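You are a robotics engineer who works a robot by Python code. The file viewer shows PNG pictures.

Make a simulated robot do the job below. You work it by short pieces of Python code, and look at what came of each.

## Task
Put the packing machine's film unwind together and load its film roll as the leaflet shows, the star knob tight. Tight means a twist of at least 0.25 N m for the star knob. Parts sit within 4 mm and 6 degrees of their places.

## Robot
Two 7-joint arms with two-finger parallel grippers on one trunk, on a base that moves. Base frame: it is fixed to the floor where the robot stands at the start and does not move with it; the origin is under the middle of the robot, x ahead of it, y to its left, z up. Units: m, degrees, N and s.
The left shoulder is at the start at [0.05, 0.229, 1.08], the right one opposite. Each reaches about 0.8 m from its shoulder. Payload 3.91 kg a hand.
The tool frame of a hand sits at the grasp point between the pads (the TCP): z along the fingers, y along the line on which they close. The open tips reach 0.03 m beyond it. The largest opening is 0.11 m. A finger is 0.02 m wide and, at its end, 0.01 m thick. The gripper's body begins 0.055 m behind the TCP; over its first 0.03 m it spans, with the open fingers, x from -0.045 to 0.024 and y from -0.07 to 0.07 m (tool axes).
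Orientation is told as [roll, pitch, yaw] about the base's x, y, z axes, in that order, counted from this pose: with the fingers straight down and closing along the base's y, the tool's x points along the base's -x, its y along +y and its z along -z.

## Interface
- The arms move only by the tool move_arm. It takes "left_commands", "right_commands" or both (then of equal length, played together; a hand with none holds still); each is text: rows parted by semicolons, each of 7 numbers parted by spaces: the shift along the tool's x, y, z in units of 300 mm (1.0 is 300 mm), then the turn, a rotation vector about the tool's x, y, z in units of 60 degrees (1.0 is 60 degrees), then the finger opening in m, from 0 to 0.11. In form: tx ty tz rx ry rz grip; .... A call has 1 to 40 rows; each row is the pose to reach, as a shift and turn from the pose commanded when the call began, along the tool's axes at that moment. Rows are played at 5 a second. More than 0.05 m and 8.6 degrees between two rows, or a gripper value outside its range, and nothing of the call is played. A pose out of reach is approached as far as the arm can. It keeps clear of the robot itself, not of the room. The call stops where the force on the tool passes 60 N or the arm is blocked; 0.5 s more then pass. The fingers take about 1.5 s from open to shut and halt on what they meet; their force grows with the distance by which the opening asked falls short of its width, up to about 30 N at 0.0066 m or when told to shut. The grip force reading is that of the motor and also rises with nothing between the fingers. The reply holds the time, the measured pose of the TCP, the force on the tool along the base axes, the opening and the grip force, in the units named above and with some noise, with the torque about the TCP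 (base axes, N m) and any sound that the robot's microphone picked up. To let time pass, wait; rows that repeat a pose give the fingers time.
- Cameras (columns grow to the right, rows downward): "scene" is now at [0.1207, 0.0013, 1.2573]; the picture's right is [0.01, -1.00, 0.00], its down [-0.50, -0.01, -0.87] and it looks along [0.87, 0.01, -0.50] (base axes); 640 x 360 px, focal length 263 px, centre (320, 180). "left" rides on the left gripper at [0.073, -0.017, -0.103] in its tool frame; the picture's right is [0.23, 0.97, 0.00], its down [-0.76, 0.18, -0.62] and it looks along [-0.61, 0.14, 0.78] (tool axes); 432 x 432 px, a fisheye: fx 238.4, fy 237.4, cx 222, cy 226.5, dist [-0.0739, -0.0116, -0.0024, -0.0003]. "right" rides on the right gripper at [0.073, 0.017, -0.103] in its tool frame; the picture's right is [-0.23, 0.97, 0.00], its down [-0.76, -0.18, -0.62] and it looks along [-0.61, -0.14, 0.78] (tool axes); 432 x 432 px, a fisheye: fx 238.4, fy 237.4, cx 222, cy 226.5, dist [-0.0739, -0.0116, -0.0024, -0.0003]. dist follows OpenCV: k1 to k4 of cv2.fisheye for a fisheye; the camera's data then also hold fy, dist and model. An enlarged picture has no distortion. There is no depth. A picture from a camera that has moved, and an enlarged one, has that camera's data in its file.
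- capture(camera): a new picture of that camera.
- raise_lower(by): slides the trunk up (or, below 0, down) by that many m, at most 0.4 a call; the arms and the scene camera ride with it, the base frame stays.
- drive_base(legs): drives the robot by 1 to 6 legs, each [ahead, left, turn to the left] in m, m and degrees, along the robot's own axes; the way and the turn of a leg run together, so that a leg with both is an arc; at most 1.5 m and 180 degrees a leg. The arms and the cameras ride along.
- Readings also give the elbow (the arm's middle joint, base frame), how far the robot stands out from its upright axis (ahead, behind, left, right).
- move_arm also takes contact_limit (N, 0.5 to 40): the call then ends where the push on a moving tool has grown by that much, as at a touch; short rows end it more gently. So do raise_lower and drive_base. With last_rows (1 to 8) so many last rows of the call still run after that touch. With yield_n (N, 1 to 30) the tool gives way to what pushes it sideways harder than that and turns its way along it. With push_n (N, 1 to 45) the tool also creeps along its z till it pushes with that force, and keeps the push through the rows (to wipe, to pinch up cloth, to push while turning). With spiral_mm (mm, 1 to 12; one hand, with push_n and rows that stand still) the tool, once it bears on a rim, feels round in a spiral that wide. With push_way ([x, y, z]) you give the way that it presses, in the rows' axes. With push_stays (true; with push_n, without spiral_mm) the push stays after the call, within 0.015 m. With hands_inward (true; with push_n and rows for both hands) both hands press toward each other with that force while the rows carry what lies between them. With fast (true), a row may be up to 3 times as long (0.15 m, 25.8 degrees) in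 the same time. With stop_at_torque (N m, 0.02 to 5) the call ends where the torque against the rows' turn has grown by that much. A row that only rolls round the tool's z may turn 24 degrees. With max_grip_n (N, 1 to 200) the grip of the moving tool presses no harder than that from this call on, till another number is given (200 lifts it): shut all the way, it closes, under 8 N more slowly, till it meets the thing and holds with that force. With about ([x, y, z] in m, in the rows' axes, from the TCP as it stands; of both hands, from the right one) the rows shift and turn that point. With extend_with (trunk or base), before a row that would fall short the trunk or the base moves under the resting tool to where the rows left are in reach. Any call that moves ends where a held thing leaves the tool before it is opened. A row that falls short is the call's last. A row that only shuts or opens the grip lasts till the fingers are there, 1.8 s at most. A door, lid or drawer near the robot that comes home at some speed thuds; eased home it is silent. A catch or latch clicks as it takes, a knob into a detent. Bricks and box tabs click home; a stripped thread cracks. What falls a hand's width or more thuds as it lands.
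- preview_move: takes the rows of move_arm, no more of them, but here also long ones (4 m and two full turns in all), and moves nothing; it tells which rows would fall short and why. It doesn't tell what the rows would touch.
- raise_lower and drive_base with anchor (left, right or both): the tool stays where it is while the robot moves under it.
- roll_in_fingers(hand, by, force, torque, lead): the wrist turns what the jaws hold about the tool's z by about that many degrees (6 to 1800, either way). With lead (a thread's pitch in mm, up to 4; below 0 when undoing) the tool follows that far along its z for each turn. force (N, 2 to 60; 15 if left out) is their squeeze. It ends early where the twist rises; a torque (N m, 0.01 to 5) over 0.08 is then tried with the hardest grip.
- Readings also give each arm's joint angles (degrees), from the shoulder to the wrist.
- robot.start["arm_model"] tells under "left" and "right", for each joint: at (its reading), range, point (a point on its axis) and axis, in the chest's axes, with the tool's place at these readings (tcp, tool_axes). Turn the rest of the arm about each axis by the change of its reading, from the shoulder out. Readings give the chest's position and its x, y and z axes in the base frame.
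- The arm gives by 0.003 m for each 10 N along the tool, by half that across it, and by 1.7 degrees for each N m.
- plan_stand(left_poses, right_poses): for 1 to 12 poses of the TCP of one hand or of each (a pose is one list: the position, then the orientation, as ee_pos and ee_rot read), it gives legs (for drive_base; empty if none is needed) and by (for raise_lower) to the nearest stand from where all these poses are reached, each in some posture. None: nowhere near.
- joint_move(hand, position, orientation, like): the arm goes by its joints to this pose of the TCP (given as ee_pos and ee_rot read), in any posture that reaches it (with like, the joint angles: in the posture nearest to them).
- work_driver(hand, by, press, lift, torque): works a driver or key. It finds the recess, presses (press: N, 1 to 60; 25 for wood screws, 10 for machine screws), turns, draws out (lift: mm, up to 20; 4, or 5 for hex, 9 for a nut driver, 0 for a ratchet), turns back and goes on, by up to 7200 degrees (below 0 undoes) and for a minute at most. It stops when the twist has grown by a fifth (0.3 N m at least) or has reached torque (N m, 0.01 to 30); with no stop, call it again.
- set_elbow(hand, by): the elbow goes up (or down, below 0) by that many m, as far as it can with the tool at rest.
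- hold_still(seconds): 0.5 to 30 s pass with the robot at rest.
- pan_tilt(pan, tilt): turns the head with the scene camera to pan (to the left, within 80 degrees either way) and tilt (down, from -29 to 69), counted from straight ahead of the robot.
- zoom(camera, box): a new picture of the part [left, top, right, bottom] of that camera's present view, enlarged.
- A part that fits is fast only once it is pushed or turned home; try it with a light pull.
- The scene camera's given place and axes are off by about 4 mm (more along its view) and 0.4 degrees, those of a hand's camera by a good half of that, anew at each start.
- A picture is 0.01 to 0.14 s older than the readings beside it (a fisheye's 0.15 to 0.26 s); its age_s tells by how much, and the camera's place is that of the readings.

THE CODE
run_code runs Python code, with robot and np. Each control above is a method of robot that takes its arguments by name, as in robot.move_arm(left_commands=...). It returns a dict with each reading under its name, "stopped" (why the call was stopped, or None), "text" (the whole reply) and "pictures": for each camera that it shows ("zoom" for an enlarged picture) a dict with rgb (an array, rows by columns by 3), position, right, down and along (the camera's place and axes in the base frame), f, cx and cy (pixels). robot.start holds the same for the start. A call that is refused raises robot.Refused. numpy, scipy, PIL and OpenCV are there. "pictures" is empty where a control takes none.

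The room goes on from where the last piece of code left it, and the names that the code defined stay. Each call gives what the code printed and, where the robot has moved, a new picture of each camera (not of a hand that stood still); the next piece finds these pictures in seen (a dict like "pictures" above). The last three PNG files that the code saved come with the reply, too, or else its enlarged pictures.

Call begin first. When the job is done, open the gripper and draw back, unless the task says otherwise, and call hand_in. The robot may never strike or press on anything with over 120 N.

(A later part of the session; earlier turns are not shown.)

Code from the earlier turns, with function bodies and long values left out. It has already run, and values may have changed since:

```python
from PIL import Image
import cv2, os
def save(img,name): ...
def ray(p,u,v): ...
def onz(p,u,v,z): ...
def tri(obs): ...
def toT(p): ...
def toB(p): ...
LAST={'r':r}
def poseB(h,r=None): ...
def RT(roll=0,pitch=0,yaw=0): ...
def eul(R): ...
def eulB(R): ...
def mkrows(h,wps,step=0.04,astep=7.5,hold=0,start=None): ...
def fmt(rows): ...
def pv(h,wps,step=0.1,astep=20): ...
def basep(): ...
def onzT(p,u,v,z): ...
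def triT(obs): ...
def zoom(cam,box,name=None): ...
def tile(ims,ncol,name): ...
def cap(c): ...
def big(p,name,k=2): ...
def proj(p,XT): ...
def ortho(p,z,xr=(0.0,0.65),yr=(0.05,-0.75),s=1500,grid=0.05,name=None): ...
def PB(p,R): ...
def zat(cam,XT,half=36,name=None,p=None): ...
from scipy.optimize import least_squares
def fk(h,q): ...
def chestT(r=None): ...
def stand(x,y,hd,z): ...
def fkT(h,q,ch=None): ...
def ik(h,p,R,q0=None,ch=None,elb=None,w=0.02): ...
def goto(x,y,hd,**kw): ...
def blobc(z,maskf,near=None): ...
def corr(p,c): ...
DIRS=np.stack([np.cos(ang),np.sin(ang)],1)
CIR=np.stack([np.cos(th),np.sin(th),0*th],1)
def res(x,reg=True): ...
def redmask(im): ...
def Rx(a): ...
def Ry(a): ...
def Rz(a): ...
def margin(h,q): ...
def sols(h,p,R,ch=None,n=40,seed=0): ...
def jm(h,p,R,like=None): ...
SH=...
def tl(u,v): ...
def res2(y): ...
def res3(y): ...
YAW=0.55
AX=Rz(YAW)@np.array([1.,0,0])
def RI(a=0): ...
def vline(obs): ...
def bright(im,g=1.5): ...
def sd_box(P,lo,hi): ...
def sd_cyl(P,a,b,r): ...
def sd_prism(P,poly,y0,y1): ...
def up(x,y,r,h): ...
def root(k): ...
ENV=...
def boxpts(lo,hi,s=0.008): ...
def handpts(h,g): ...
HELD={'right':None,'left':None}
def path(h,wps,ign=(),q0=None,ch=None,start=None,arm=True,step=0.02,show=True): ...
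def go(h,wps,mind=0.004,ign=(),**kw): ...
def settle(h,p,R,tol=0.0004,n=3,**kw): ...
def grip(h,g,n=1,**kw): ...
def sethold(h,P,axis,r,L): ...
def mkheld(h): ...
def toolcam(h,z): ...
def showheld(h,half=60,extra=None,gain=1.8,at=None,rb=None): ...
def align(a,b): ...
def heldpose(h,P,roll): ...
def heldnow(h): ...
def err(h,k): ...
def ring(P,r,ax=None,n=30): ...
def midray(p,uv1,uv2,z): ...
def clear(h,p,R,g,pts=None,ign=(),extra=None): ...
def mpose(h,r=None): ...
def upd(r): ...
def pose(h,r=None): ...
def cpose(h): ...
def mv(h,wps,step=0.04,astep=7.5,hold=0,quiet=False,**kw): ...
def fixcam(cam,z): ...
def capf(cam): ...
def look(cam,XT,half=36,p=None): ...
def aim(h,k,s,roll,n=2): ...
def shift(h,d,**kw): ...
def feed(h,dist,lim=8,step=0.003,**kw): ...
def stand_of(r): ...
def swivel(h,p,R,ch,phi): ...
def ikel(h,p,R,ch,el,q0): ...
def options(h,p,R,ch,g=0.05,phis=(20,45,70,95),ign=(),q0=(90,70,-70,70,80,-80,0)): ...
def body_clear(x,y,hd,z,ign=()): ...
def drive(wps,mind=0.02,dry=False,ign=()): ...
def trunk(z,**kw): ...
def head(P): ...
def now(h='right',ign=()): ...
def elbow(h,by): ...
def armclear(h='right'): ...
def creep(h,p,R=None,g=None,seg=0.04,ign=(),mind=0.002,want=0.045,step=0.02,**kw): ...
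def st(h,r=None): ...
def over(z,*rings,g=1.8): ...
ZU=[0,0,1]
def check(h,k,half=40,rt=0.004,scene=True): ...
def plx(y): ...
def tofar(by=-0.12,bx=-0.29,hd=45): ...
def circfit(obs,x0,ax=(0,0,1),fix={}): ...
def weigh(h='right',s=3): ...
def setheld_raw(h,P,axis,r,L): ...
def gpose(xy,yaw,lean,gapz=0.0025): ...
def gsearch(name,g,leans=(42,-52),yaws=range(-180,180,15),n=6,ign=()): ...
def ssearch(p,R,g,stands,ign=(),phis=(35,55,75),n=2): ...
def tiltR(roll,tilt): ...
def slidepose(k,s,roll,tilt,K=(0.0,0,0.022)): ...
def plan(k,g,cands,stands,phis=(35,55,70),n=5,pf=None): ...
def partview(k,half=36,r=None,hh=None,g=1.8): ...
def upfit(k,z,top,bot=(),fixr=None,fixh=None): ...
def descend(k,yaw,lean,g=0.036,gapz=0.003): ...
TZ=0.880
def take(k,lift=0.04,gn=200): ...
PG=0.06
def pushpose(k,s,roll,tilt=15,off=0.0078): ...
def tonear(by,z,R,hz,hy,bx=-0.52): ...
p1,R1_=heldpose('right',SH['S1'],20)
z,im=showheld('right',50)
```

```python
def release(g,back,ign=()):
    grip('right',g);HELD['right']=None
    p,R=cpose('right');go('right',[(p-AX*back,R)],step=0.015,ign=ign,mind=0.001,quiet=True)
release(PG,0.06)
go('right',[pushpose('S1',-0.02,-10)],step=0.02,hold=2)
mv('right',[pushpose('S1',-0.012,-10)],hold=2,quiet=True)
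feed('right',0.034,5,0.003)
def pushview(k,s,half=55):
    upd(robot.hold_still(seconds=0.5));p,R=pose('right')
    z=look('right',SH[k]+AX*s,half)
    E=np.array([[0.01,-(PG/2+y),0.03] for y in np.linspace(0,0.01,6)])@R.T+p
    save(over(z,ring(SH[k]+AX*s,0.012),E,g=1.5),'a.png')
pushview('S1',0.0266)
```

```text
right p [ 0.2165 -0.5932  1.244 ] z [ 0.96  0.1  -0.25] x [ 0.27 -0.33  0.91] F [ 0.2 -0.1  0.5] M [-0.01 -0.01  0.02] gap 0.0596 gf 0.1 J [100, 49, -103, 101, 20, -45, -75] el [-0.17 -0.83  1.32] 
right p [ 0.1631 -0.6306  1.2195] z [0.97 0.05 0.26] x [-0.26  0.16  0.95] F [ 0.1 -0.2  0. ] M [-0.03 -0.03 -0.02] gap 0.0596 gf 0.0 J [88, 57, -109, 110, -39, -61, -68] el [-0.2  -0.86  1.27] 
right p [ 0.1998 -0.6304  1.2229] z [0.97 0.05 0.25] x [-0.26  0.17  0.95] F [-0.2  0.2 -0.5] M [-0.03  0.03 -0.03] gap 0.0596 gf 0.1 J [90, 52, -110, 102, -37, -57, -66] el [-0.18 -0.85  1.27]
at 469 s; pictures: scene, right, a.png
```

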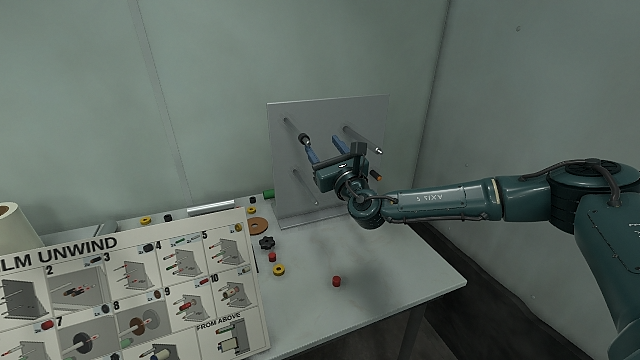

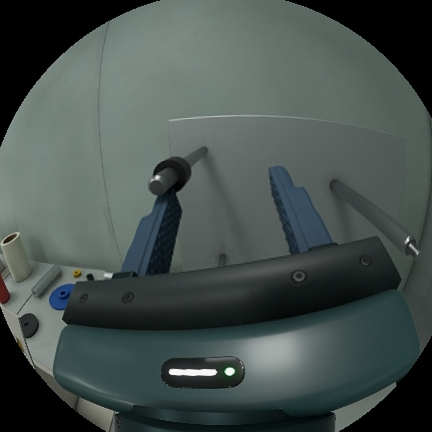

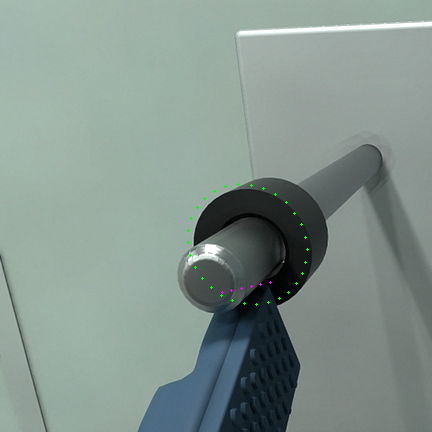

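```python
def pushhome(k,roll,Lp=0.018):
    L=plx(SH[k][1])-SH[k][0]
    d,bad,q=path('right',[pushpose(k,L-Lp,roll)],ign=[(k,'fing'),('plate','fing'),('gusset','fing')])
    assert d>0.004 and bad<0.003
    mv('right',[pushpose(k,0.10,roll)],step=0.004,contact_limit=8,quiet=True)
    if not LAST['r']['stopped']: mv('right',[pushpose(k,L-Lp-0.008,roll)],step=0.004,contact_limit=8,quiet=True)
    if not LAST['r']['stopped']: feed('right',0.014,7,0.001)
    p,R=pose('right');E=p+R@np.array([0.01,-(PG/2+0.0045),0.03]);print('finger edge to plate',plx(E[1])-E[0],'lat',(E-SH[k]-AX*((E-SH[k])@AX))[1:])
    p,R=cpose('right');mv('right',[(p-AX*0.03,R)],step=0.01,hold=2,quiet=True);upd(robot.hold_still(seconds=0.5))
    z=look('right',root(k)-AX*0.01,45);zs=look('scene',root(k),30)
    tile([over(z,ring(root(k),0.012),ring(root(k)-AX*Lp,0.012),g=1.5),bright(zs['rgb'])[:,104:536]],2,'a.png')
pushhome('S1',-10)
```

```text
path 9 [(0.0096, ('S1', 'body'), 3), (0.0123, ('S1', 'wrist'), 7), (0.0245, ('S1', 'cam'), 6)] ikerr 0 margin 38 q [  85.7   23.6 -107.5   43.5  -50.9  -34.5  -37.8]
right p [ 0.3622 -0.6307  1.2233] z [0.97 0.05 0.26] x [-0.26  0.16  0.95] F [-1.5 -2.2 -1.3] M [0.03 0.02 0.03] gap 0.0593 gf 0.1 J [85, 25, -106, 47, -51, -35, -40] el [-0.1  -0.72  1.26] stopped in row 6 (right hand): the force on the tool changed by as much as was asked; the commanded pose now l
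finger edge to plate 0.022795137449046488 lat [-0.0032 -0.0058]
at 481 s; pictures: scene, right, a.png
```

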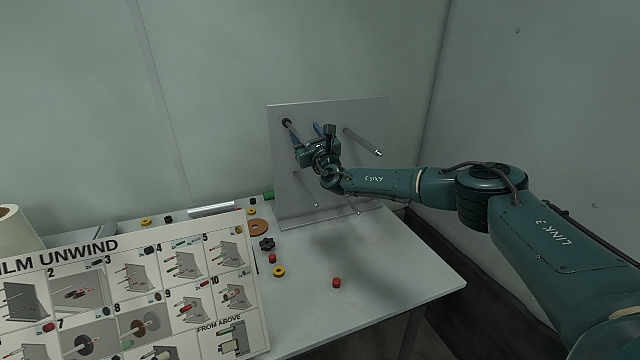

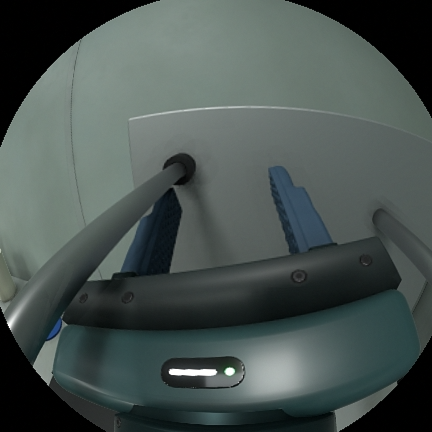

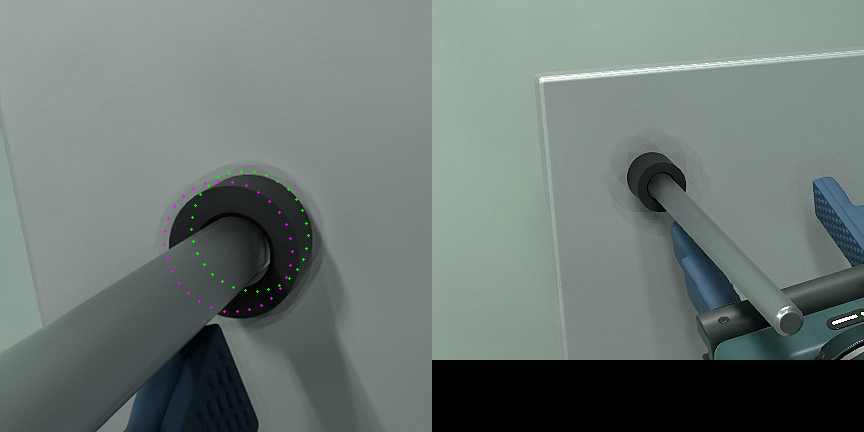

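```python
L=plx(SH['S1'][1])-SH['S1'][0]
mv('right',[pushpose('S1',L-0.030,-10,off=0.009)],step=0.005,quiet=True,hold=1)
feed('right',0.016,12,0.001,quiet=True)
p,R=pose('right');print('spacer touch',p+R@np.array([0.01-0.003,-(PG/2+0.0045),0.03]))
mv('right',[pushpose('S1',L-0.030,-10,off=0.009)],step=0.005,quiet=True)
mv('right',[pushpose('S1',L-0.028,-10,off=0.018)],step=0.005,quiet=True)
mv('right',[pushpose('S1',L-0.014,-10,off=0.018)],step=0.005,quiet=True,contact_limit=6)
feed('right',0.016,6,0.001,quiet=True)
p,R=pose('right');print('plate touch',p+R@np.array([-0.01,-(PG/2+0.0045),0.03]),p+R@np.array([-0.01,(PG/2+0.0045),0.03]))
p,R=cpose('right');mv('right',[(p-AX*0.04,R)],step=0.01,quiet=True)
go('right',[pushpose('S1',-0.04,-10,off=0.018)],step=0.03,ign=[('S1','fing')])
```

```text
spacer touch [ 0.3932 -0.592   1.2275]
right p [ 0.3803 -0.6298  1.2146] z [0.96 0.05 0.26] x [-0.26  0.16  0.95] F [-2.1 -0.3  1.5] M [ 0.01 -0.05  0.08] gap 0.0593 gf 0.1 J [82, 19, -105, 33, -60, -32, -30] el [-0.09 -0.69  1.24] stopped in row 12 (right hand): the force on the tool changed by as much as was asked; the commanded pose now 
plate touch [ 0.4115 -0.5958  1.2069] [ 0.4122 -0.6638  1.2187]
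right p [ 0.1407 -0.6326  1.2109] z [0.97 0.05 0.25] x [-0.26  0.16  0.95] F [0.  0.4 0.2] M [-0.    0.01 -0.05] gap 0.0594 gf 0.2 J [84, 60, -106, 114, -40, -62, -70] el [-0.22 -0.87  1.26]
at 496 s; pictures: scene, right
```

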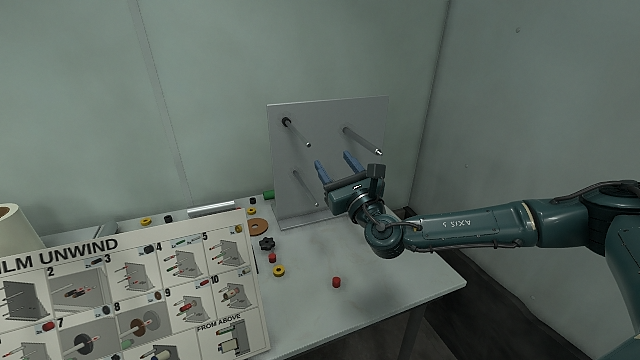

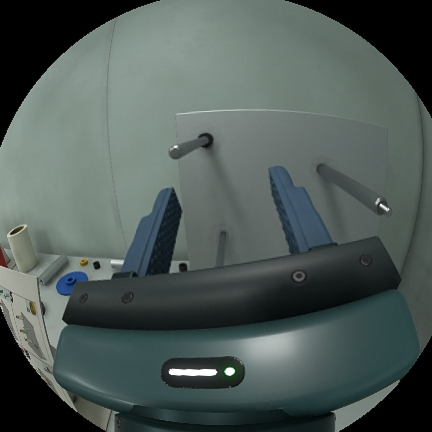

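```python
ENV['spS1']=('cyl',root('S1')-AX*0.018,root('S1'),0.012)
def tofar(by=-0.12,bx=-0.29,hd=45,g=0.036):
    (x,y),h0=basep()
    drive([(-0.50,y,h0)])
    trunk(1.283)
    go('right',[([0.02,y-0.33,1.26],RT(0,-45,-45),g)],quiet=True)
    drive([(-0.50,by,h0),(-0.50,by,hd)])
    try: drive([(bx,by,hd)])
    except Exception as e:
        if 'stopped' not in str(e): raise
    head([0.4,by-0.1,0.95]);st('right');now()
tofar(-0.17,-0.245)
```

```text
drive clearance (0.059, 'S1', 'right fing')
base [-0.507 -0.38 ] 0.2 None
chest z 1.2838 None
path 22 [(0.1131, ('S1', 'fing'), 0), (0.1553, ('SP', 'fing'), 0), (0.1666, ('S2', 'fing'), 0)] ikerr 0.203 margin 2 q [ 137.    24.2 -145.   128.2   53.7  -91.3 -170. ]
Traceback (most recent call last):
  File "code83", line 13, in <module>
    tofar(-0.17,-0.245)
    ~~~~~^^^^^^^^^^^^^^
  File "code83", line 7, in tofar
    go('right',[([0.02,y-0.33,1.26],RT(0,-45,-45),g)],quiet=True)
    ~~^^^^^^^^^^^^^^^^^^^^^^^^^^^^^^^^^^^^^^^^^^^^^^^^^^^^^^^^^^^
  File "code31", line 79, in go
    path(h,wps,ign);raise Exception('path not clear')
                    ^^^^^^^^^^^^^^^^^^^^^^^^^^^^^^^^^
Exception: path not clear
at 497 s; pictures: scene, right, left
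```

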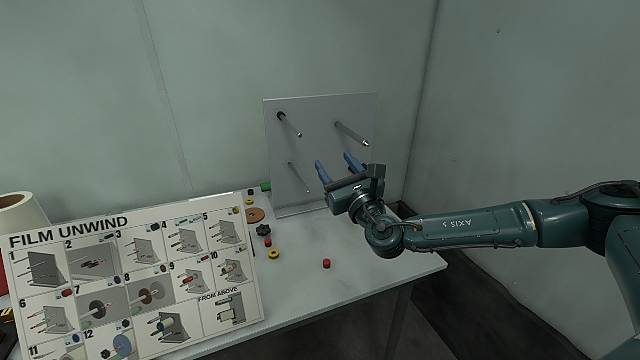

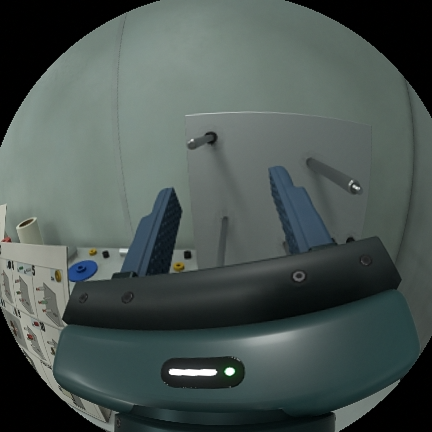

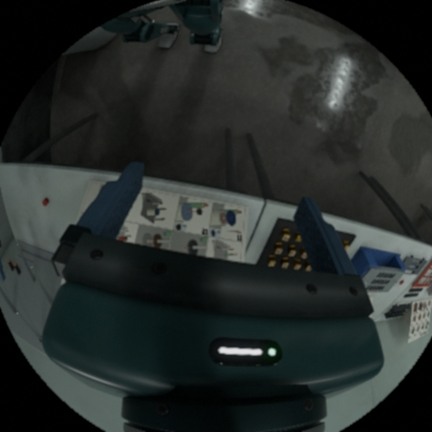

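```python
def tofar(by=-0.12,bx=-0.29,hd=45,g=0.036,R=None):
    (x,y),h0=basep()
    drive([(-0.50,y,h0)])
    trunk(1.283)
    go('right',[([0.05,y-0.30,1.25],Ry(25)@RI(90),g)],quiet=True)
    go('right',[([0.02,y-0.33,1.26],RT(0,-45,-35) if R is None else R,g)],quiet=True)
    drive([(-0.50,by,h0),(-0.50,by,hd)])
    try: drive([(bx,by,hd)])
    except Exception as e:
        if 'stopped' not in str(e): raise
    head([0.4,by-0.1,0.95]);st('right');now()
tofar(-0.17,-0.245)
plan('sp2',0.036,[(0,20),(0,25),(0,30),(-15,25)],[(*basep()[0],45+basep()[1]-45,1.283)])
```

```text
drive clearance (0.1029, 'S1', 'right fing')
base [-0.495 -0.382] 0.2 None
chest z 1.2833 None
drive clearance (0.0864, 'leaflet', 'right fing')
base [-0.497 -0.171] 45.5 None
drive clearance (0.0609, 'leaflet', 'right upper')
base [-0.251 -0.167] 45.1 None
right p [ 0.3475 -0.0355  1.2615] z [ 0.69  0.12 -0.71] x [-0.7  -0.12 -0.7 ] F [-0.9  0.   0.7] M [-0.    0.01  0.  ] gap 0.0368 gf 0.0 J [85, 55, -62, 111, 49, -108, 74] el [ 0.26 -0.33  1.27] 
clear now [(0.0639, 'leaflet', 'upper'), (0.0947, 'lg2', 'upper'), (0.1107, 'leaflet', 'fore')]
   (0.062, "yaw 0 lean 30 hand (0.027, 'col3', 'fing') stand [-0.25, -0.17, 45.2, 1.28] phi 35 q [90, 49, -145, 54, 93, -28, 64] arm (0.0602, 'leaflet', 'upper')")
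   (0.06, "yaw 0 lean 25 hand (0.027, 'col3', 'fing') stand [-0.25, -0.17, 45.2, 1.28] phi 35 q [89, 47, -144, 48, 109, -32, 49] arm (0.0566, 'leaflet', 'upper')")
   (0.056, "yaw 0 lean 20 hand (0.0271, 'col3', 'fing') stand [-0.25, -0.17, 45.2, 1.28] phi 35 q [85, 46, -139, 40, 119, -39, 37] arm (0.0478, 'leaflet', 'upper')")
   (0.055, "yaw -15 lean 25 hand (0.026, 'col3', 'fing') stand [-0.25, -0.17, 45.2, 1.28] phi 35 q [87, 43, -144, 43, 107, -39, 66] arm (0.0519, 'leaflet', 'upper')")
at 514 s; pictures: scene, right, left
```

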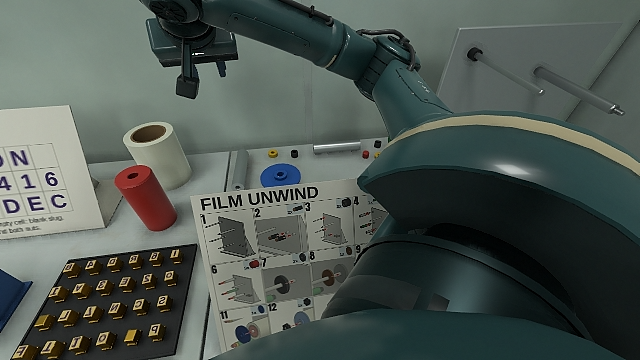

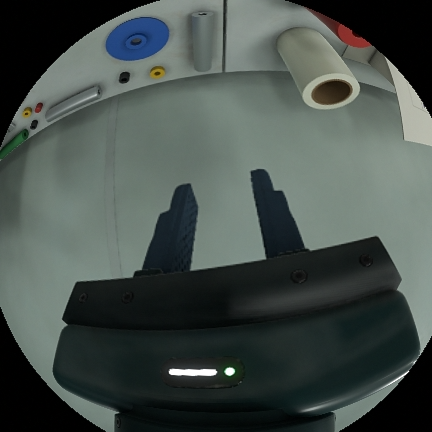

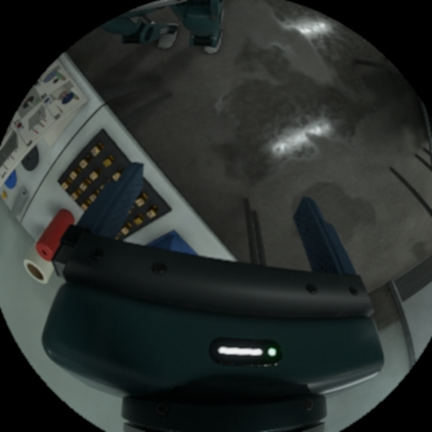

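```python
def hover(k,yaw,lean,d=0.06,g=0.036,via=None):
    pg,Rg=gpose(ENV[k][1],yaw,lean)
    if via is not None: creep('right',via,Rg,g,seg=0.06,want=0.07)
    creep('right',pg-Rg[:,2]*d,Rg,g,seg=0.05,want=0.06)
    upd(robot.hold_still(seconds=0.5))
    z,im=partview(k);save(im,'a.png');return z
elbow('right',0.07)
Z1=hover('sp2',0,25,via=[0.48,-0.16,1.12]);PF2=capf('right')
```

```text
right p [ 0.3475 -0.0355  1.2613] z [ 0.69  0.12 -0.71] x [-0.7  -0.12 -0.7 ] F [-0.1 -0.3 -0.6] M [-0.02  0.03  0.02] gap 0.0368 gf 0.1 J [111, 58, -94, 112, 60, -96, 83] el [ 0.24 -0.35  1.34] 
right p [ 0.48   -0.1598  1.1204] z [ 0.42 -0.   -0.91] x [-0.91  0.   -0.42] F [-1.2 -0.  -0.6] M [ 0.01 -0.01  0.  ] gap 0.0368 gf 0.1 J [97, 70, -97, 86, 70, -78, 63] el [ 0.23 -0.41  1.3 ] 
  arm (0.0786, 'leaflet', 'upper')
  elbow up (0.0579, 'leaflet', 'upper') -> (0.0771, 'leaflet', 'upper')
right p [ 0.529  -0.1821  0.9684] z [ 0.42 -0.   -0.91] x [-0.91  0.   -0.42] F [-0.6 -0.1  0.4] M [ 0.01  0.02 -0.04] gap 0.0368 gf 0.0 J [90, 61, -121, 66, 79, -48, 61] el [ 0.25 -0.36  1.27] 
  arm (0.0653, 'leaflet', 'upper')
at 526 s; pictures: scene, right, a.png
```

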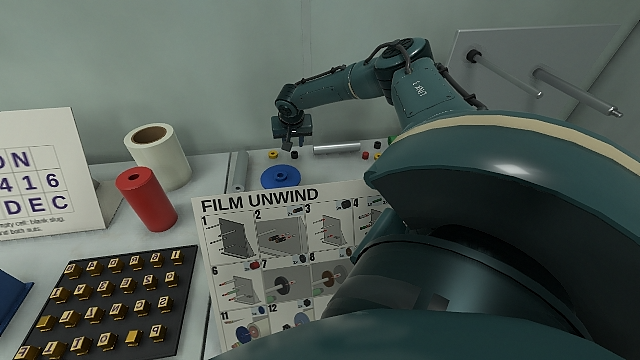

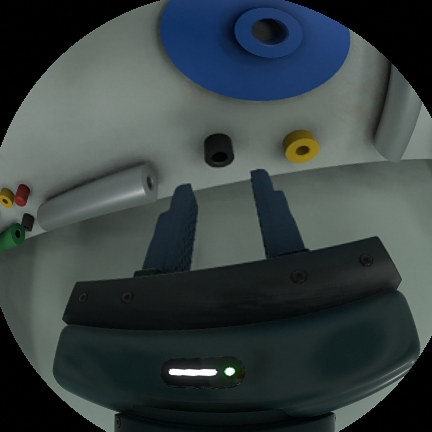

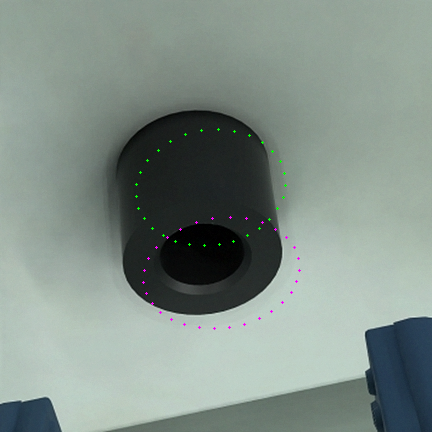

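```python
def mask_of(kind,im):
    f=cv2.GaussianBlur(im,(3,3),0).astype(float)
    if kind=='dark': return f.max(2)<0.5*np.percentile(f.max(2),70)
    if kind=='red': return (f[...,0]-f[...,1]>4)
    if kind=='yellow': return (f[...,0]-f[...,2]>0.3*f[...,0])&(f[...,0]>12)
    if kind=='brown': return (f[...,0]-f[...,2]>0.2*f[...,0])&(f[...,0]>12)
    if kind=='blue': return (f[...,2]-f[...,0]>0.35*f[...,2])&(f[...,2]>12)
KIND={'sp':'dark','co':'yellow','ca':'red','br':'brown','bl':'blue'}
def autofit(k,z,free=False,kind=None):
    e=ENV[k];m=mask_of(kind or KIND[k[:2]],z['rgb']).astype(np.uint8);m=cv2.morphologyEx(m,cv2.MORPH_OPEN,np.ones((3,3),np.uint8))
    cs,_=cv2.findContours(m,cv2.RETR_EXTERNAL,cv2.CHAIN_APPROX_NONE);c0=proj(z,(np.array(e[1])+e[2])/2)
    cs=[c for c in cs if cv2.contourArea(c)>500]
    c=max(cs,key=lambda c:cv2.pointPolygonTest(cv2.convexHull(c),(float(c0[0]),float(c0[1])),True))
    S=(c[:,0,:]@DIRS.T).max(0)+0.5;x0=np.array([e[1][0],e[1][1],e[3],e[2][2]-e[1][2]]);ch=0.0018 if k[:2]=='ca' else 0
    def f(x):
        X=np.array([x[0],x[1],TZ]);P=np.vstack([X+CIR*x[2],X+CIR*x[2]+[0,0,x[3]-ch],X+CIR*(x[2]-ch)+[0,0,x[3]]])
        return np.r_[(proj(z,P)@DIRS.T).max(0)-S,(x[2:]-x0[2:])*(10 if free else 1e6)]
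    s=least_squares(f,x0,x_scale=0.001,loss='soft_l1',f_scale=1.5);print(k,s.x,'rms px',round(float(s.fun[:-2].std()),1));ENV[k]=up(*s.x);return s.x
autofit('sp2',Z1)
im0=over(Z1,ring(ENV['sp2'][1],0.012,ZU),ring(ENV['sp2'][2],0.012,ZU))
zc=look('right',ENV['col3'][1],40);autofit('col3',zc,free=True)
im1=over(zc,ring(ENV['col3'][1],ENV['col3'][3],ZU),ring(ENV['col3'][2],ENV['col3'][3],ZU))
Z2=descend('sp2',0,25,gapz=0.002)
tile([im0,im1,np.array(Image.open('a.png'))],3,'a.png')
```

```text
sp2 [ 0.5574 -0.1841  0.012   0.018 ] rms px 2.5
col3 [ 0.5735 -0.1119  0.0162  0.0123] rms px 0.3
right p [ 0.5373 -0.1843  0.9409] z [ 0.42 -0.   -0.91] x [-0.91  0.   -0.42] F [-0.3  0.8 -0.5] M [ 0.02 -0.02  0.  ] gap 0.0368 gf 0.0 J [85, 58, -119, 59, 82, -44, 58] el [ 0.25 -0.35  1.26] 
  arm (0.0551, 'leaflet', 'upper')
right p [ 0.5498 -0.1839  0.9133] z [ 0.41 -0.   -0.91] x [-0.91  0.   -0.41] F [ 0.6 -0.7  0.1] M [-0.02  0.03 -0.02] gap 0.0368 gf 0.0 J [79, 54, -117, 50, 87, -41, 52] el [ 0.25 -0.33  1.24] 
  arm (0.0399, 'leaflet', 'upper')
at 530 s; pictures: scene, right, a.png
```

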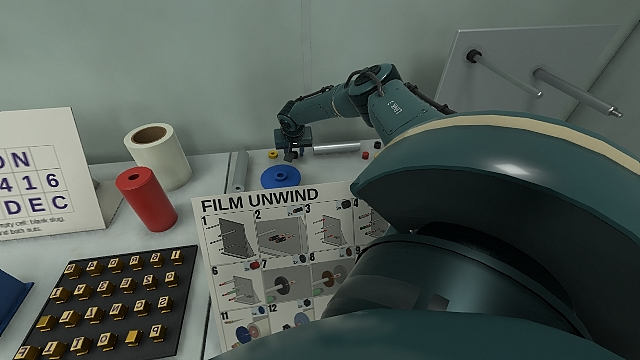

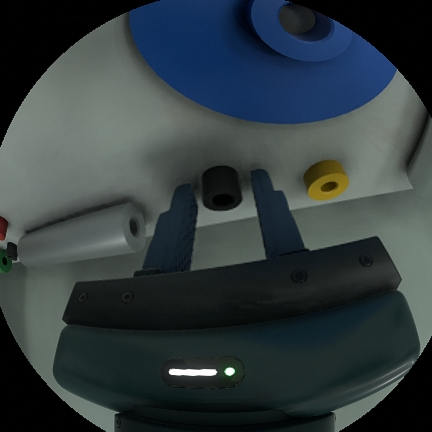

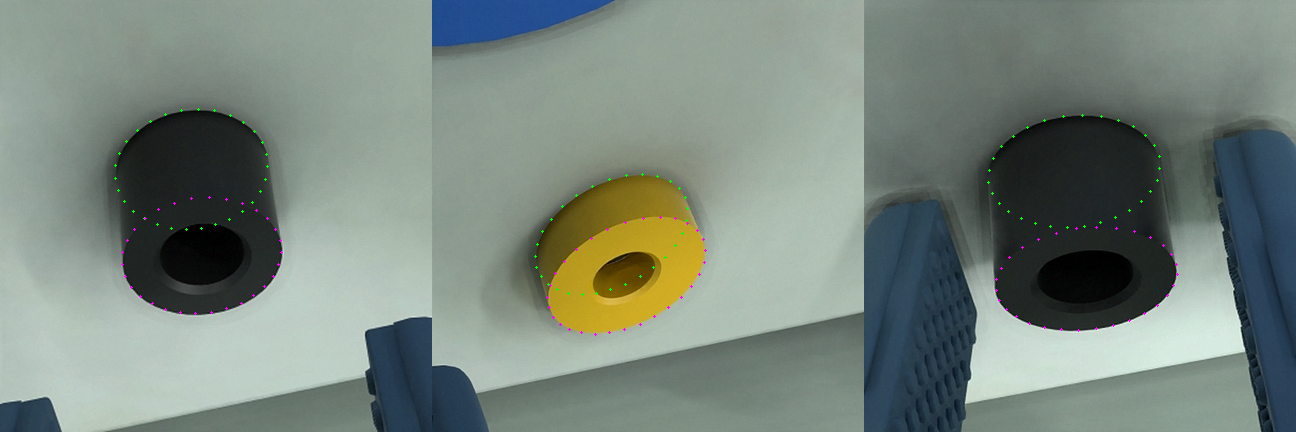

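```python
Z1=take('sp2');im0=np.array(Image.open('a.png'))
def outfar():
    p,R=cpose('right');(x,y),hd=basep()
    creep('right',[min(p[0],0.47),p[1],1.12],seg=0.06,want=0.05)
    creep('right',[0.35,y+0.08,1.26],RT(0,-45,10),seg=0.08,want=0.05)
outfar()
p1,R1_=heldpose('right',SH['S2'],70)
tonear(-0.42,1.19,R1_,p1[2],p1[1])
drive([(-0.46,-0.42,0)])
go('right',[heldpose('right',SH['S2']-AX*0.025,70)],step=0.02,hold=2)
aim('right','S2',-0.02,70,n=1)
z=check('right','S2',scene=False);tile([im0,np.array(Image.open('a.png'))[:,:432]],2,'a.png')
```

```text
right p [ 0.5498 -0.1839  0.9133] z [ 0.41 -0.   -0.91] x [-0.91  0.   -0.41] F [-0.5  0.7 -0.1] M [0.02 0.07 0.  ] gap 0.0228 gf 30.0 J [79, 54, -117, 50, 87, -41, 52] el [ 0.25 -0.33  1.24] 
raw in-hand [ 0.0068 -0.0002  0.0335] [0.4147 0.     0.91  ]
right p [ 0.5498 -0.1838  0.9534] z [ 0.41 -0.   -0.91] x [-0.91  0.   -0.41] F [ 0.2  0.6 -0.4] M [ 0.02 -0.01  0.01] gap 0.0228 gf 30.1 J [86, 57, -119, 55, 86, -45, 53] el [ 0.25 -0.34  1.26] 
  arm (0.0541, 'leaflet', 'upper')
right p [ 0.4702 -0.184   1.1201] z [ 0.42  0.   -0.91] x [-0.91  0.   -0.42] F [ 0.5 -0.7 -0.9] M [0.02 0.02 0.01] gap 0.0228 gf 29.7 J [112, 74, -116, 90, 74, -74, 64] el [ 0.22 -0.43  1.31] 
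  arm (0.095, 'leaflet', 'upper')
right p [ 0.3504 -0.0877  1.2603] z [ 0.7   0.13 -0.71] x [-0.7  -0.12 -0.71] F [ 1.  -0.6 -0.8] M [-0.01  0.02  0.01] gap 0.0228 gf 29.8 J [124, 68, -108, 119, 63, -91, 82] el [ 0.23 -0.41  1.36] 
  arm (0.1198, 'leaflet', 'upper')
drive clearance (0.0779, 'leaflet', 'right held')
base [-0.517 -0.172] -0.1 None
right p [ 0.0287 -0.4275  1.2593] z [ 0.9   0.4  -0.14] x [ 0.43 -0.85  0.31] F [ 0.2 -0.6 -0.1] M [0.03 0.01 0.02] gap 0.0227 gf 29.6 J [123, 73, -127, 120, 4, -19, -14] el [-0.37 -0.69  1.33] 
drive clearance (0.1285, 'leaflet', 'right fing')
base [-0.522 -0.42 ] 0.1 None
chest z 1.1907 None
right p [ 0.07   -0.6186  1.0759] z [ 0.9   0.4  -0.14] x [ 0.43 -0.85  0.31] F [-0.3  0.8 -0.4] M [0.01 0.   0.  ] gap 0.0227 gf 31.0 J [93, 59, -112, 110, -23, -28, 6] el [-0.29 -0.9   1.2 ] 
drive clearance (0.0441, 'S2', 'right held')
base [-0.458 -0.414] -0.2 None
right p [ 0.1506 -0.6198  1.0727] z [ 0.9   0.4  -0.14] x [ 0.43 -0.85  0.31] F [-0.5  0.   0.4] M [-0.    0.01  0.02] gap 0.0227 gf 29.9 J [92, 57, -110, 106, -24, -26, 7] el [-0.22 -0.9   1.2 ] 
  S2: depth -20.0 mm, to plate 223.0; lateral y,z [ 0.3 -0.3] angle y,z [0.2  0.01]
at 563 s; pictures: scene, right, left, a.png
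```

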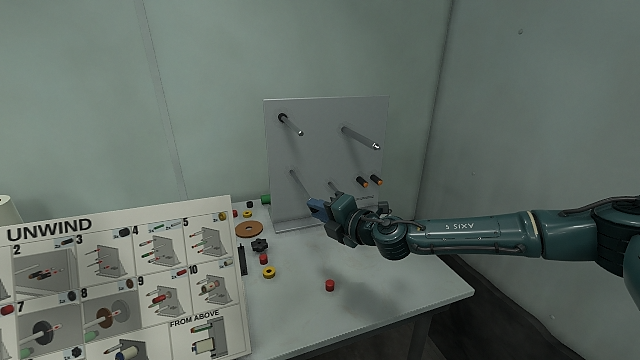

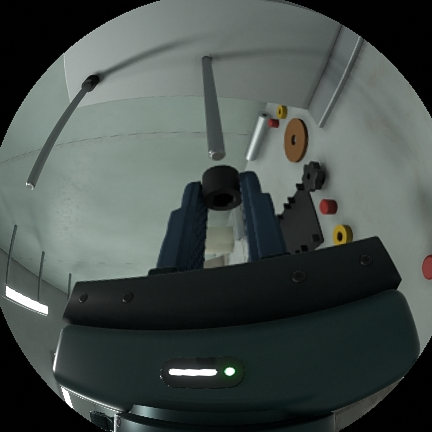

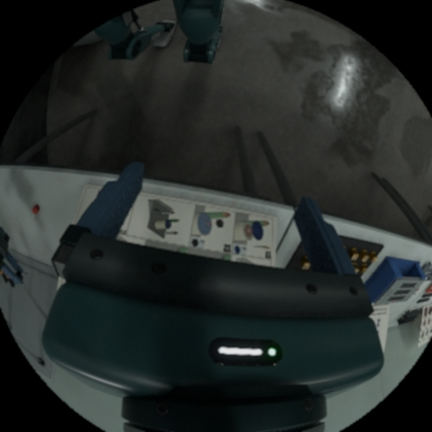

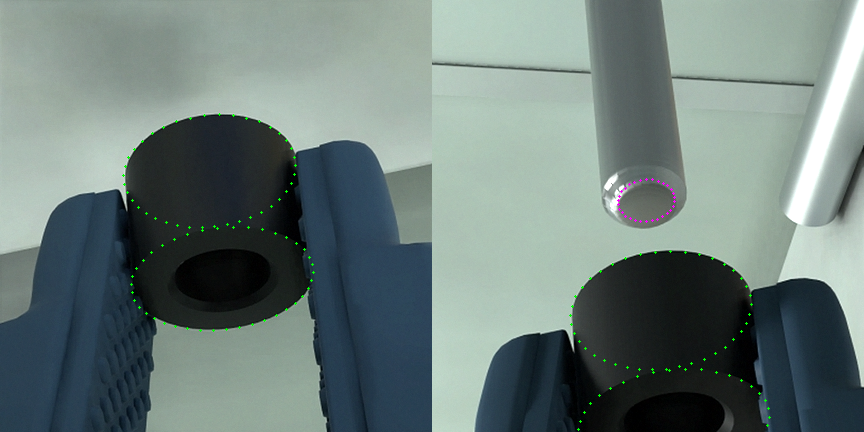

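```python
def pushhome(k,roll,Lp=0.018,off=0.009):
    L=plx(SH[k][1])-SH[k][0]
    go('right',[pushpose(k,-0.02,roll,off=off)],step=0.02,hold=2,quiet=True)
    mv('right',[pushpose(k,-0.012,roll,off=off)],hold=2,quiet=True)
    d,bad,q=path('right',[pushpose(k,L-Lp,roll,off=off)],ign=[(k,'fing'),('plate','fing'),('gusset','fing')])
    assert d>0.004 and bad<0.003
    mv('right',[pushpose(k,0.08,roll,off=off)],step=0.004,contact_limit=8,quiet=True)
    if not LAST['r']['stopped']: mv('right',[pushpose(k,L-Lp-0.008,roll,off=off)],step=0.004,contact_limit=8,quiet=True)
    if not LAST['r']['stopped']: feed('right',0.014,10,0.001)
    p,R=pose('right');E=p+R@np.array([0.007,-(PG/2+0.0045),0.03]);print('finger to plate',plx(E[1])-E[0],'lat',(E-SH[k]-AX*((E-SH[k])@AX))[1:])
    p,R=cpose('right');mv('right',[(p-AX*0.03,R)],step=0.01,hold=2,quiet=True);upd(robot.hold_still(seconds=0.5))
    z=look('right',root(k)-AX*0.01,45);zs=look('scene',root(k),30)
    tile([over(z,ring(root(k),0.012),ring(root(k)-AX*Lp,0.012),g=1.5),bright(zs['rgb'])[:,104:536]],2,'a.png')
feed('right',0.06,8,0.003);s,_=err('right','S2')
assert s>0.035
release(PG,0.06)
drive([(-0.42,-0.414,None)],mind=0.005)
pushhome('S2',75)
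```

```text
right p [ 0.2148 -0.6191  1.0722] z [ 0.91  0.4  -0.14] x [ 0.42 -0.85  0.31] F [-0.1  0.8  0.2] M [-0.    0.01 -0.01] gap 0.0227 gf 30.4 J [88, 49, -105, 89, -26, -18, 10] el [-0.19 -0.87  1.19] 
  S2: depth 39.8 mm, to plate 163.2; lateral y,z [ 0.1 -0.4] angle y,z [0.1  0.01]
right p [ 0.2148 -0.6191  1.0722] z [ 0.91  0.39 -0.14] x [ 0.42 -0.85  0.31] F [1.  0.3 0.4] M [-0.    0.01  0.  ] gap 0.06 gf 0.0 J [89, 49, -106, 90, -25, -19, 10] el [-0.19 -0.87  1.18] 
drive clearance (0.0233, 'S2', 'right fing')
base [-0.419 -0.415] 0.2 None
path 10 [(0.0114, ('S2', 'body'), 4), (0.0135, ('S2', 'wrist'), 8), (0.0244, ('S2', 'cam'), 7)] ikerr 0 margin 30 q [  75.9    8.5 -102.    38.1  -20.9  -49.7   15.4]
right p [ 0.3672 -0.5921  1.0294] z [ 0.97 -0.25  0.07] x [-0.26 -0.93  0.25] F [-3.  -1.9 -0.3] M [ 0.05 -0.17 -0.05] gap 0.0601 gf 0.2 J [75, 8, -101, 37, -22, -49, 15] el [-0.07 -0.67  1.12] stopped in row 14 (right hand): the force on the tool changed by as much as was asked; the commanded pose now 
finger to plate 0.016797411000188278 lat [ 0.0129 -0.0035]
at 589 s; pictures: scene, right, left, a.png
```

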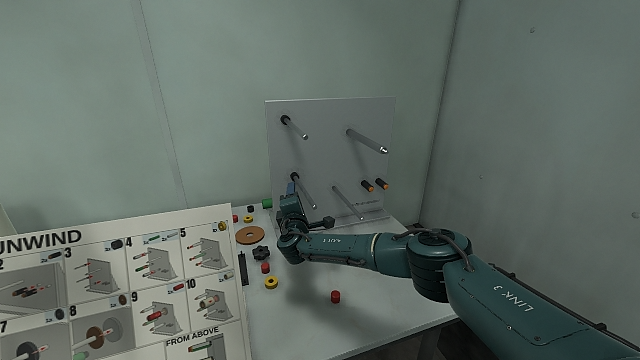

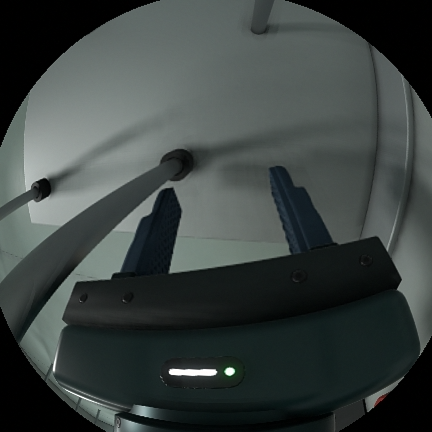

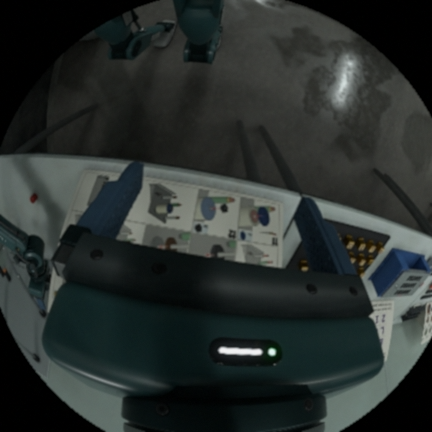

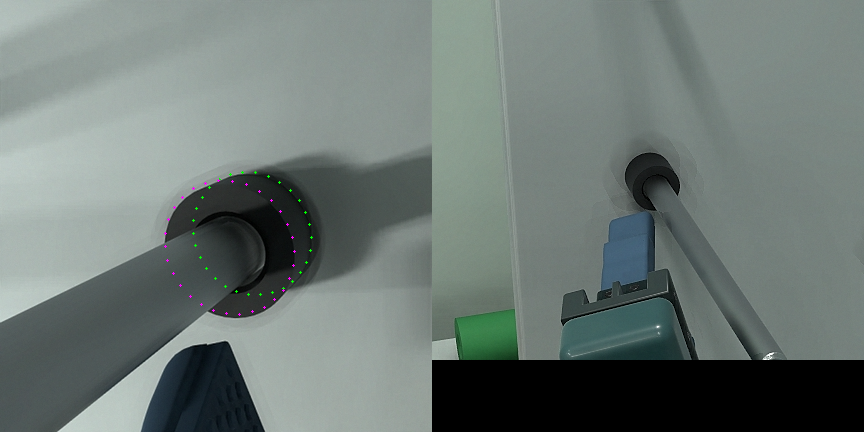

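```python
ENV['spS2']=('cyl',root('S2')-AX*0.018,root('S2'),0.012)
go('right',[pushpose('S2',-0.04,75,off=0.012)],step=0.03,ign=[('S2','fing')],quiet=True)
tofar(-0.25,-0.23)
elbow('right',0.06)
creep('right',[0.45,-0.33,1.14],RT(0,-25,-20),seg=0.06,want=0.06)
upd(robot.hold_still(seconds=0.5));PF3=capf('right')
creep('right',[0.52,-0.43,1.02],RT(0,-25,-25),seg=0.04,want=0.05)
upd(robot.hold_still(seconds=0.5));PF4=capf('right')
Z1,im=partview('sp3',70);tile([im,bright(PF3['rgb']),bright(PF4['rgb'])],3,'a.png')
```

```text
drive clearance (0.0541, 'table', 'right body')
base [-0.502 -0.418] 0.3 None
chest z 1.2802 None
drive clearance (0.0841, 'leaflet', 'right fing')
base [-0.496 -0.248] 45.3 None
drive clearance (0.0749, 'leaflet', 'right upper')
base [-0.234 -0.249] 45.2 None
right p [ 0.3677 -0.1098  1.2596] z [ 0.69  0.13 -0.71] x [-0.7  -0.13 -0.7 ] F [-0.2  0.5  0. ] M [ 0.02 -0.04  0.  ] gap 0.0356 gf 0.0 J [94, 56, -72, 110, 53, -104, 77] el [ 0.27 -0.41  1.29] 
clear now [(0.0757, 'leaflet', 'upper'), (0.11, 'lg2', 'upper'), (0.1163, 'S1', 'upper')]
right p [ 0.3663 -0.1091  1.2486] z [ 0.69  0.13 -0.71] x [-0.7  -0.13 -0.71] F [0.9 0.3 0.1] M [0.01 0.02 0.02] gap 0.0356 gf 0.0 J [94, 56, -73, 111, 53, -103, 78] el [ 0.28 -0.41  1.29] stopped (right hand): the arm was blocked; the commanded pose is now the measured one
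    ['right hand out of reach, approached as far as the arm can: row 1', 'the trunk leant on something, up to 88 N', 'hardest press of base, trunk or arm so far: 77 N', 'stopped (right hand): the arm was blocked; the commanded pose is now the measured one']
path 3 [(-0.008, ('S1', 'upper'), 2), (0.006, ('S1', 'fore'), 2), (0.0635, ('leaflet', 'upper'), 0)] ikerr 0 margin 16 q [ 82.3  80.5 -71.2 106.9  63.1 -97.   81.2]
Traceback (most recent call last):
  File "code89", line 6, in <module>
    creep('right',[0.45,-0.33,1.14],RT(0,-25,-20),seg=0.06,want=0.06)
    ~~~~~^^^^^^^^^^^^^^^^^^^^^^^^^^^^^^^^^^^^^^^^^^^^^^^^^^^^^^^^^^^^
  File "code55", line 9, in creep
    go(h,w,mind=mind,ign=ign,quiet=True,step=step,hold=2 if i==n else 0,**kw)
    ~~^^^^^^^^^^^^^^^^^^^^^^^^^^^^^^^^^^^^^^^^^^^^^^^^^^^^^^^^^^^^^^^^^^^^^^^
  File "code31", line 79, in go
    path(h,wps,ign);raise Exception('path not clear')
                    ^^^^^^^^^^^^^^^^^^^^^^^^^^^^^^^^^
Exception: path not clear
at 612 s; hardest press of base, trunk or arm so far: 77 N; pictures: scene, right, left
```

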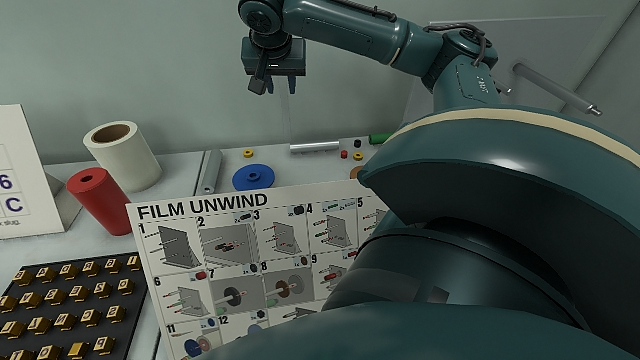

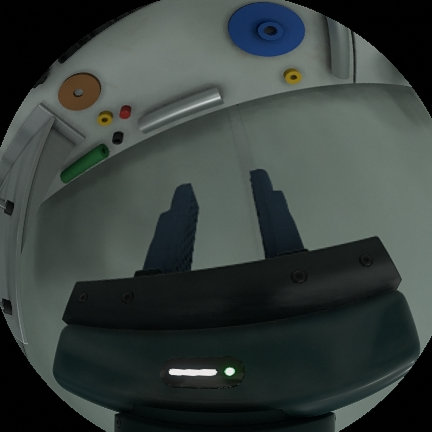

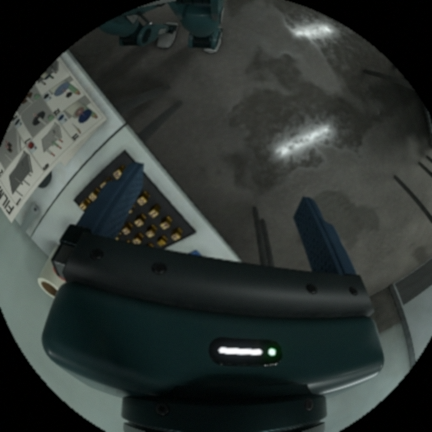

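```python
print(LAST['r']['text'])
drive([(-0.29,-0.249,None)])
print(LAST['r']['chest position'],LAST['r']['trunk travel left (down, up)'],LAST['r']['stands out'])
st('right')
```

```text
clock: 612.4
left_ee_pos: [0.4518, -0.1842, 1.2402]
left_ee_rot: [0.0, -0.6, 86.2]
left_ft_force: [-0.3, -0.4, 0.2]
left_moment: [-0.02, 0.0, -0.02]
left_finger_gap: 0.11
left_finger_force: 0.1
left_joint angles: [121.8, 69.4, -85.5, 134.4, -57.7, 105.3, -110.0]
left_elbow: [0.1803, -0.2813, 1.3399]
right_ee_pos: [1.1643, -0.042, 1.1857]
right_ee_rot: [1.4, -32.6, 32.1]
right_ft_force: [0.0, 0.5, -0.5]
right_moment: [-0.03, 0.01, 0.02]
right_finger_gap: 0.0356
right_finger_force: 0.0
right_joint angles: [84.9, 74.9, -70.1, 109.5, 60.6, -100.2, 81.2]
right_elbow: [1.2122, -0.361, 1.266]
right joints allow a turn about the tool's z of: [90.0, -250.0]
trunk travel left (down, up): [-0.492, 0.011]
robot x, y, heading: [0.678, -0.4707, 86.1]
stands out: [0.501, 0.295, 0.572, 0.588]
chest position: [0.6812, -0.4728, 1.2721]
chest axes: [[0.0672, 0.9977, 0.0], [-0.9977, 0.0672, 0.0], [0.0, 0.0, 1.0]]
head pan, tilt: [-54.1, 44.3]
hardest press of base, trunk or arm so far: 77 N
stops so far: 2
drive clearance (0.0187, 'S1', 'right upper')
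Traceback (most recent call last):
  File "code90", line 3, in <module>
    drive([(-0.29,-0.249,None)])
    ~~~~~^^^^^^^^^^^^^^^^^^^^^^^
  File "code48", line 25, in drive
    if worst[0][0]<mind: raise Exception('drive not clear')
                         ^^^^^^^^^^^^^^^^^^^^^^^^^^^^^^^^^^
Exception: drive not clear
at 612 s; hardest press of base, trunk or arm so far: 77 N; pictures: none, as the robot has not moved
```

```python
drive([(-0.28,-0.20,None)],mind=0.01)
print(LAST['r']['chest position'],LAST['r']['trunk travel left (down, up)'])
pL,RL=pose('left');(bx,by),hd=basep()
Rl=Rz(hd)@RT(0,40,0)
mv('left',[(pL+Rz(hd)@np.array([0.08,-0.10,-0.10]),Rl)],hold=2)
A=cap('left');zl=zoom('left',[40,20,200,180]);tile([cv2.resize(A['rgb'],None,fx=1,fy=1),bright(zl['rgb'],1.8)],2,'a.png')
```

```text
drive clearance (0.0344, 'S1', 'right upper')
base [-0.279 -0.205] 45.2 None
[0.6146, -0.4686, 1.271] [-0.491, 0.012]
left p [-0.1354  0.1522  1.1406] z [-0.45 -0.46 -0.77] x [-0.54 -0.54  0.64] F [0.4 1.  0.9] M [ 0.    0.   -0.01] gap 0.11 gf 0.0 J [98, 36, -98, 97, -49, 106, -116] el [-0.34  0.3   1.31] 
    ['hardest press of base, trunk or arm so far: 77 N']
at 616 s; hardest press of base, trunk or arm so far: 77 N; pictures: scene, right, left, a.png
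```

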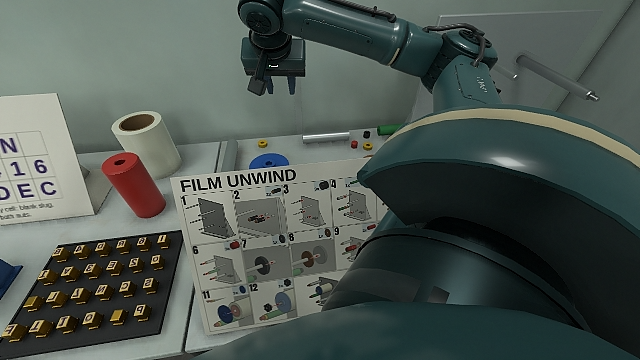

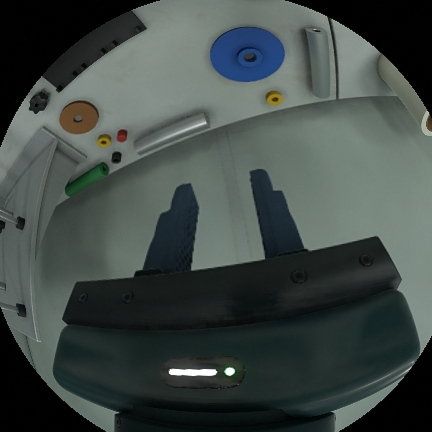

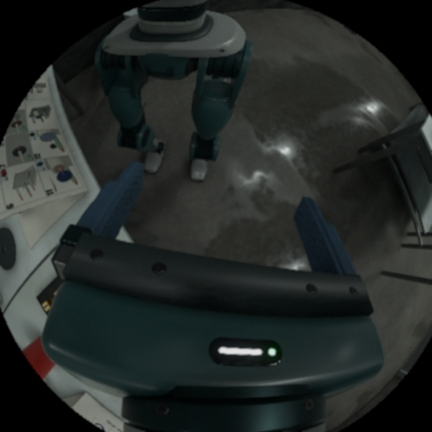

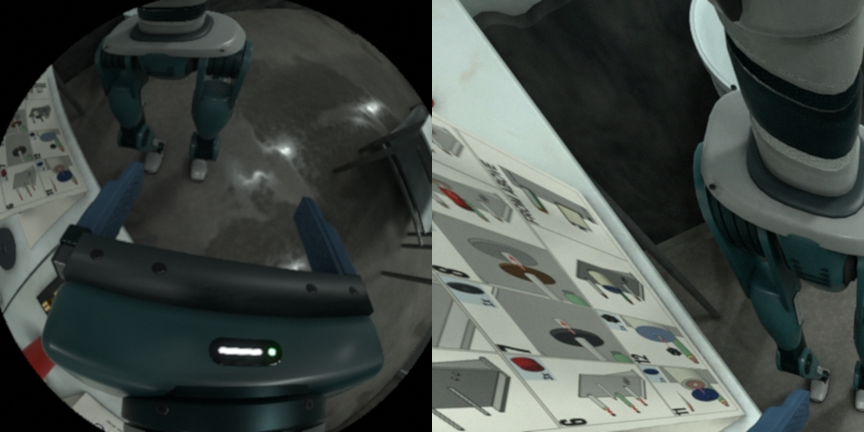

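```python
_st2=st
def st(h,r=None):
    r=dict(r or LAST['r']);r['text']='\n'.join(l for l in r['text'].split('\n') if l!='hardest press of base, trunk or arm so far: 77 N');_st2(h,r)
def elbow(h,by):
    upd(robot.set_elbow(hand=h,by=float(by)));st(h)
    if LAST['r']['stopped']: raise Exception('elbow stopped')
mv('left',[(pL+[0,0,0.02],RL)],quiet=True)
trunk(1.283);st('right');now()
plan('sp3',0.036,[(-30,25),(-30,32),(-20,32),(-40,30),(-20,25)],[(-0.258,y,45,1.283) for y in (-0.15,-0.2,-0.25)],phis=(25,40,55))
```

```text
chest z 1.2827 None
right p [ 0.3691 -0.1945  1.1968] z [ 0.54 -0.06 -0.84] x [-0.83  0.13 -0.54] F [ 0.  -0.3  0.8] M [-0.01 -0.03  0.03] gap 0.0356 gf 0.1 J [85, 75, -70, 110, 60, -100, 81] el [ 0.2  -0.47  1.28] 
clear now [(0.0648, 'S1', 'upper'), (0.0696, 'leaflet', 'upper'), (0.0788, 'S1', 'fore')]
   (0.052, "yaw -20 lean 32 hand (0.0114, 'green', 'fing') stand [-0.26, -0.25, 45.0, 1.28] phi 40 q [78, 65, -132, 40, 101, -29, 53] arm (0.0371, 'plate', 'fore')")
   (0.048, "yaw -30 lean 32 hand (0.0133, 'green', 'fing') stand [-0.26, -0.25, 45.0, 1.28] phi 40 q [76, 62, -130, 36, 98, -35, 64] arm (0.0331, 'leaflet', 'upper')")
   (0.039, "yaw -20 lean 25 hand (0.0102, 'green', 'fing') stand [-0.26, -0.25, 45.0, 1.28] phi 40 q [72, 60, -126, 27, 121, -38, 31] arm (0.0236, 'leaflet', 'upper')")
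   (0.033, "yaw -40 lean 30 hand (0.0058, 'wall', 'body') stand [-0.26, -0.25, 45.0, 1.28] phi 40 q [71, 56, -126, 25, 105, -43, 65] arm (0.0182, 'leaflet', 'upper')")
at 618 s; hardest press of base, trunk or arm so far: 77 N; pictures: scene, right, left
```

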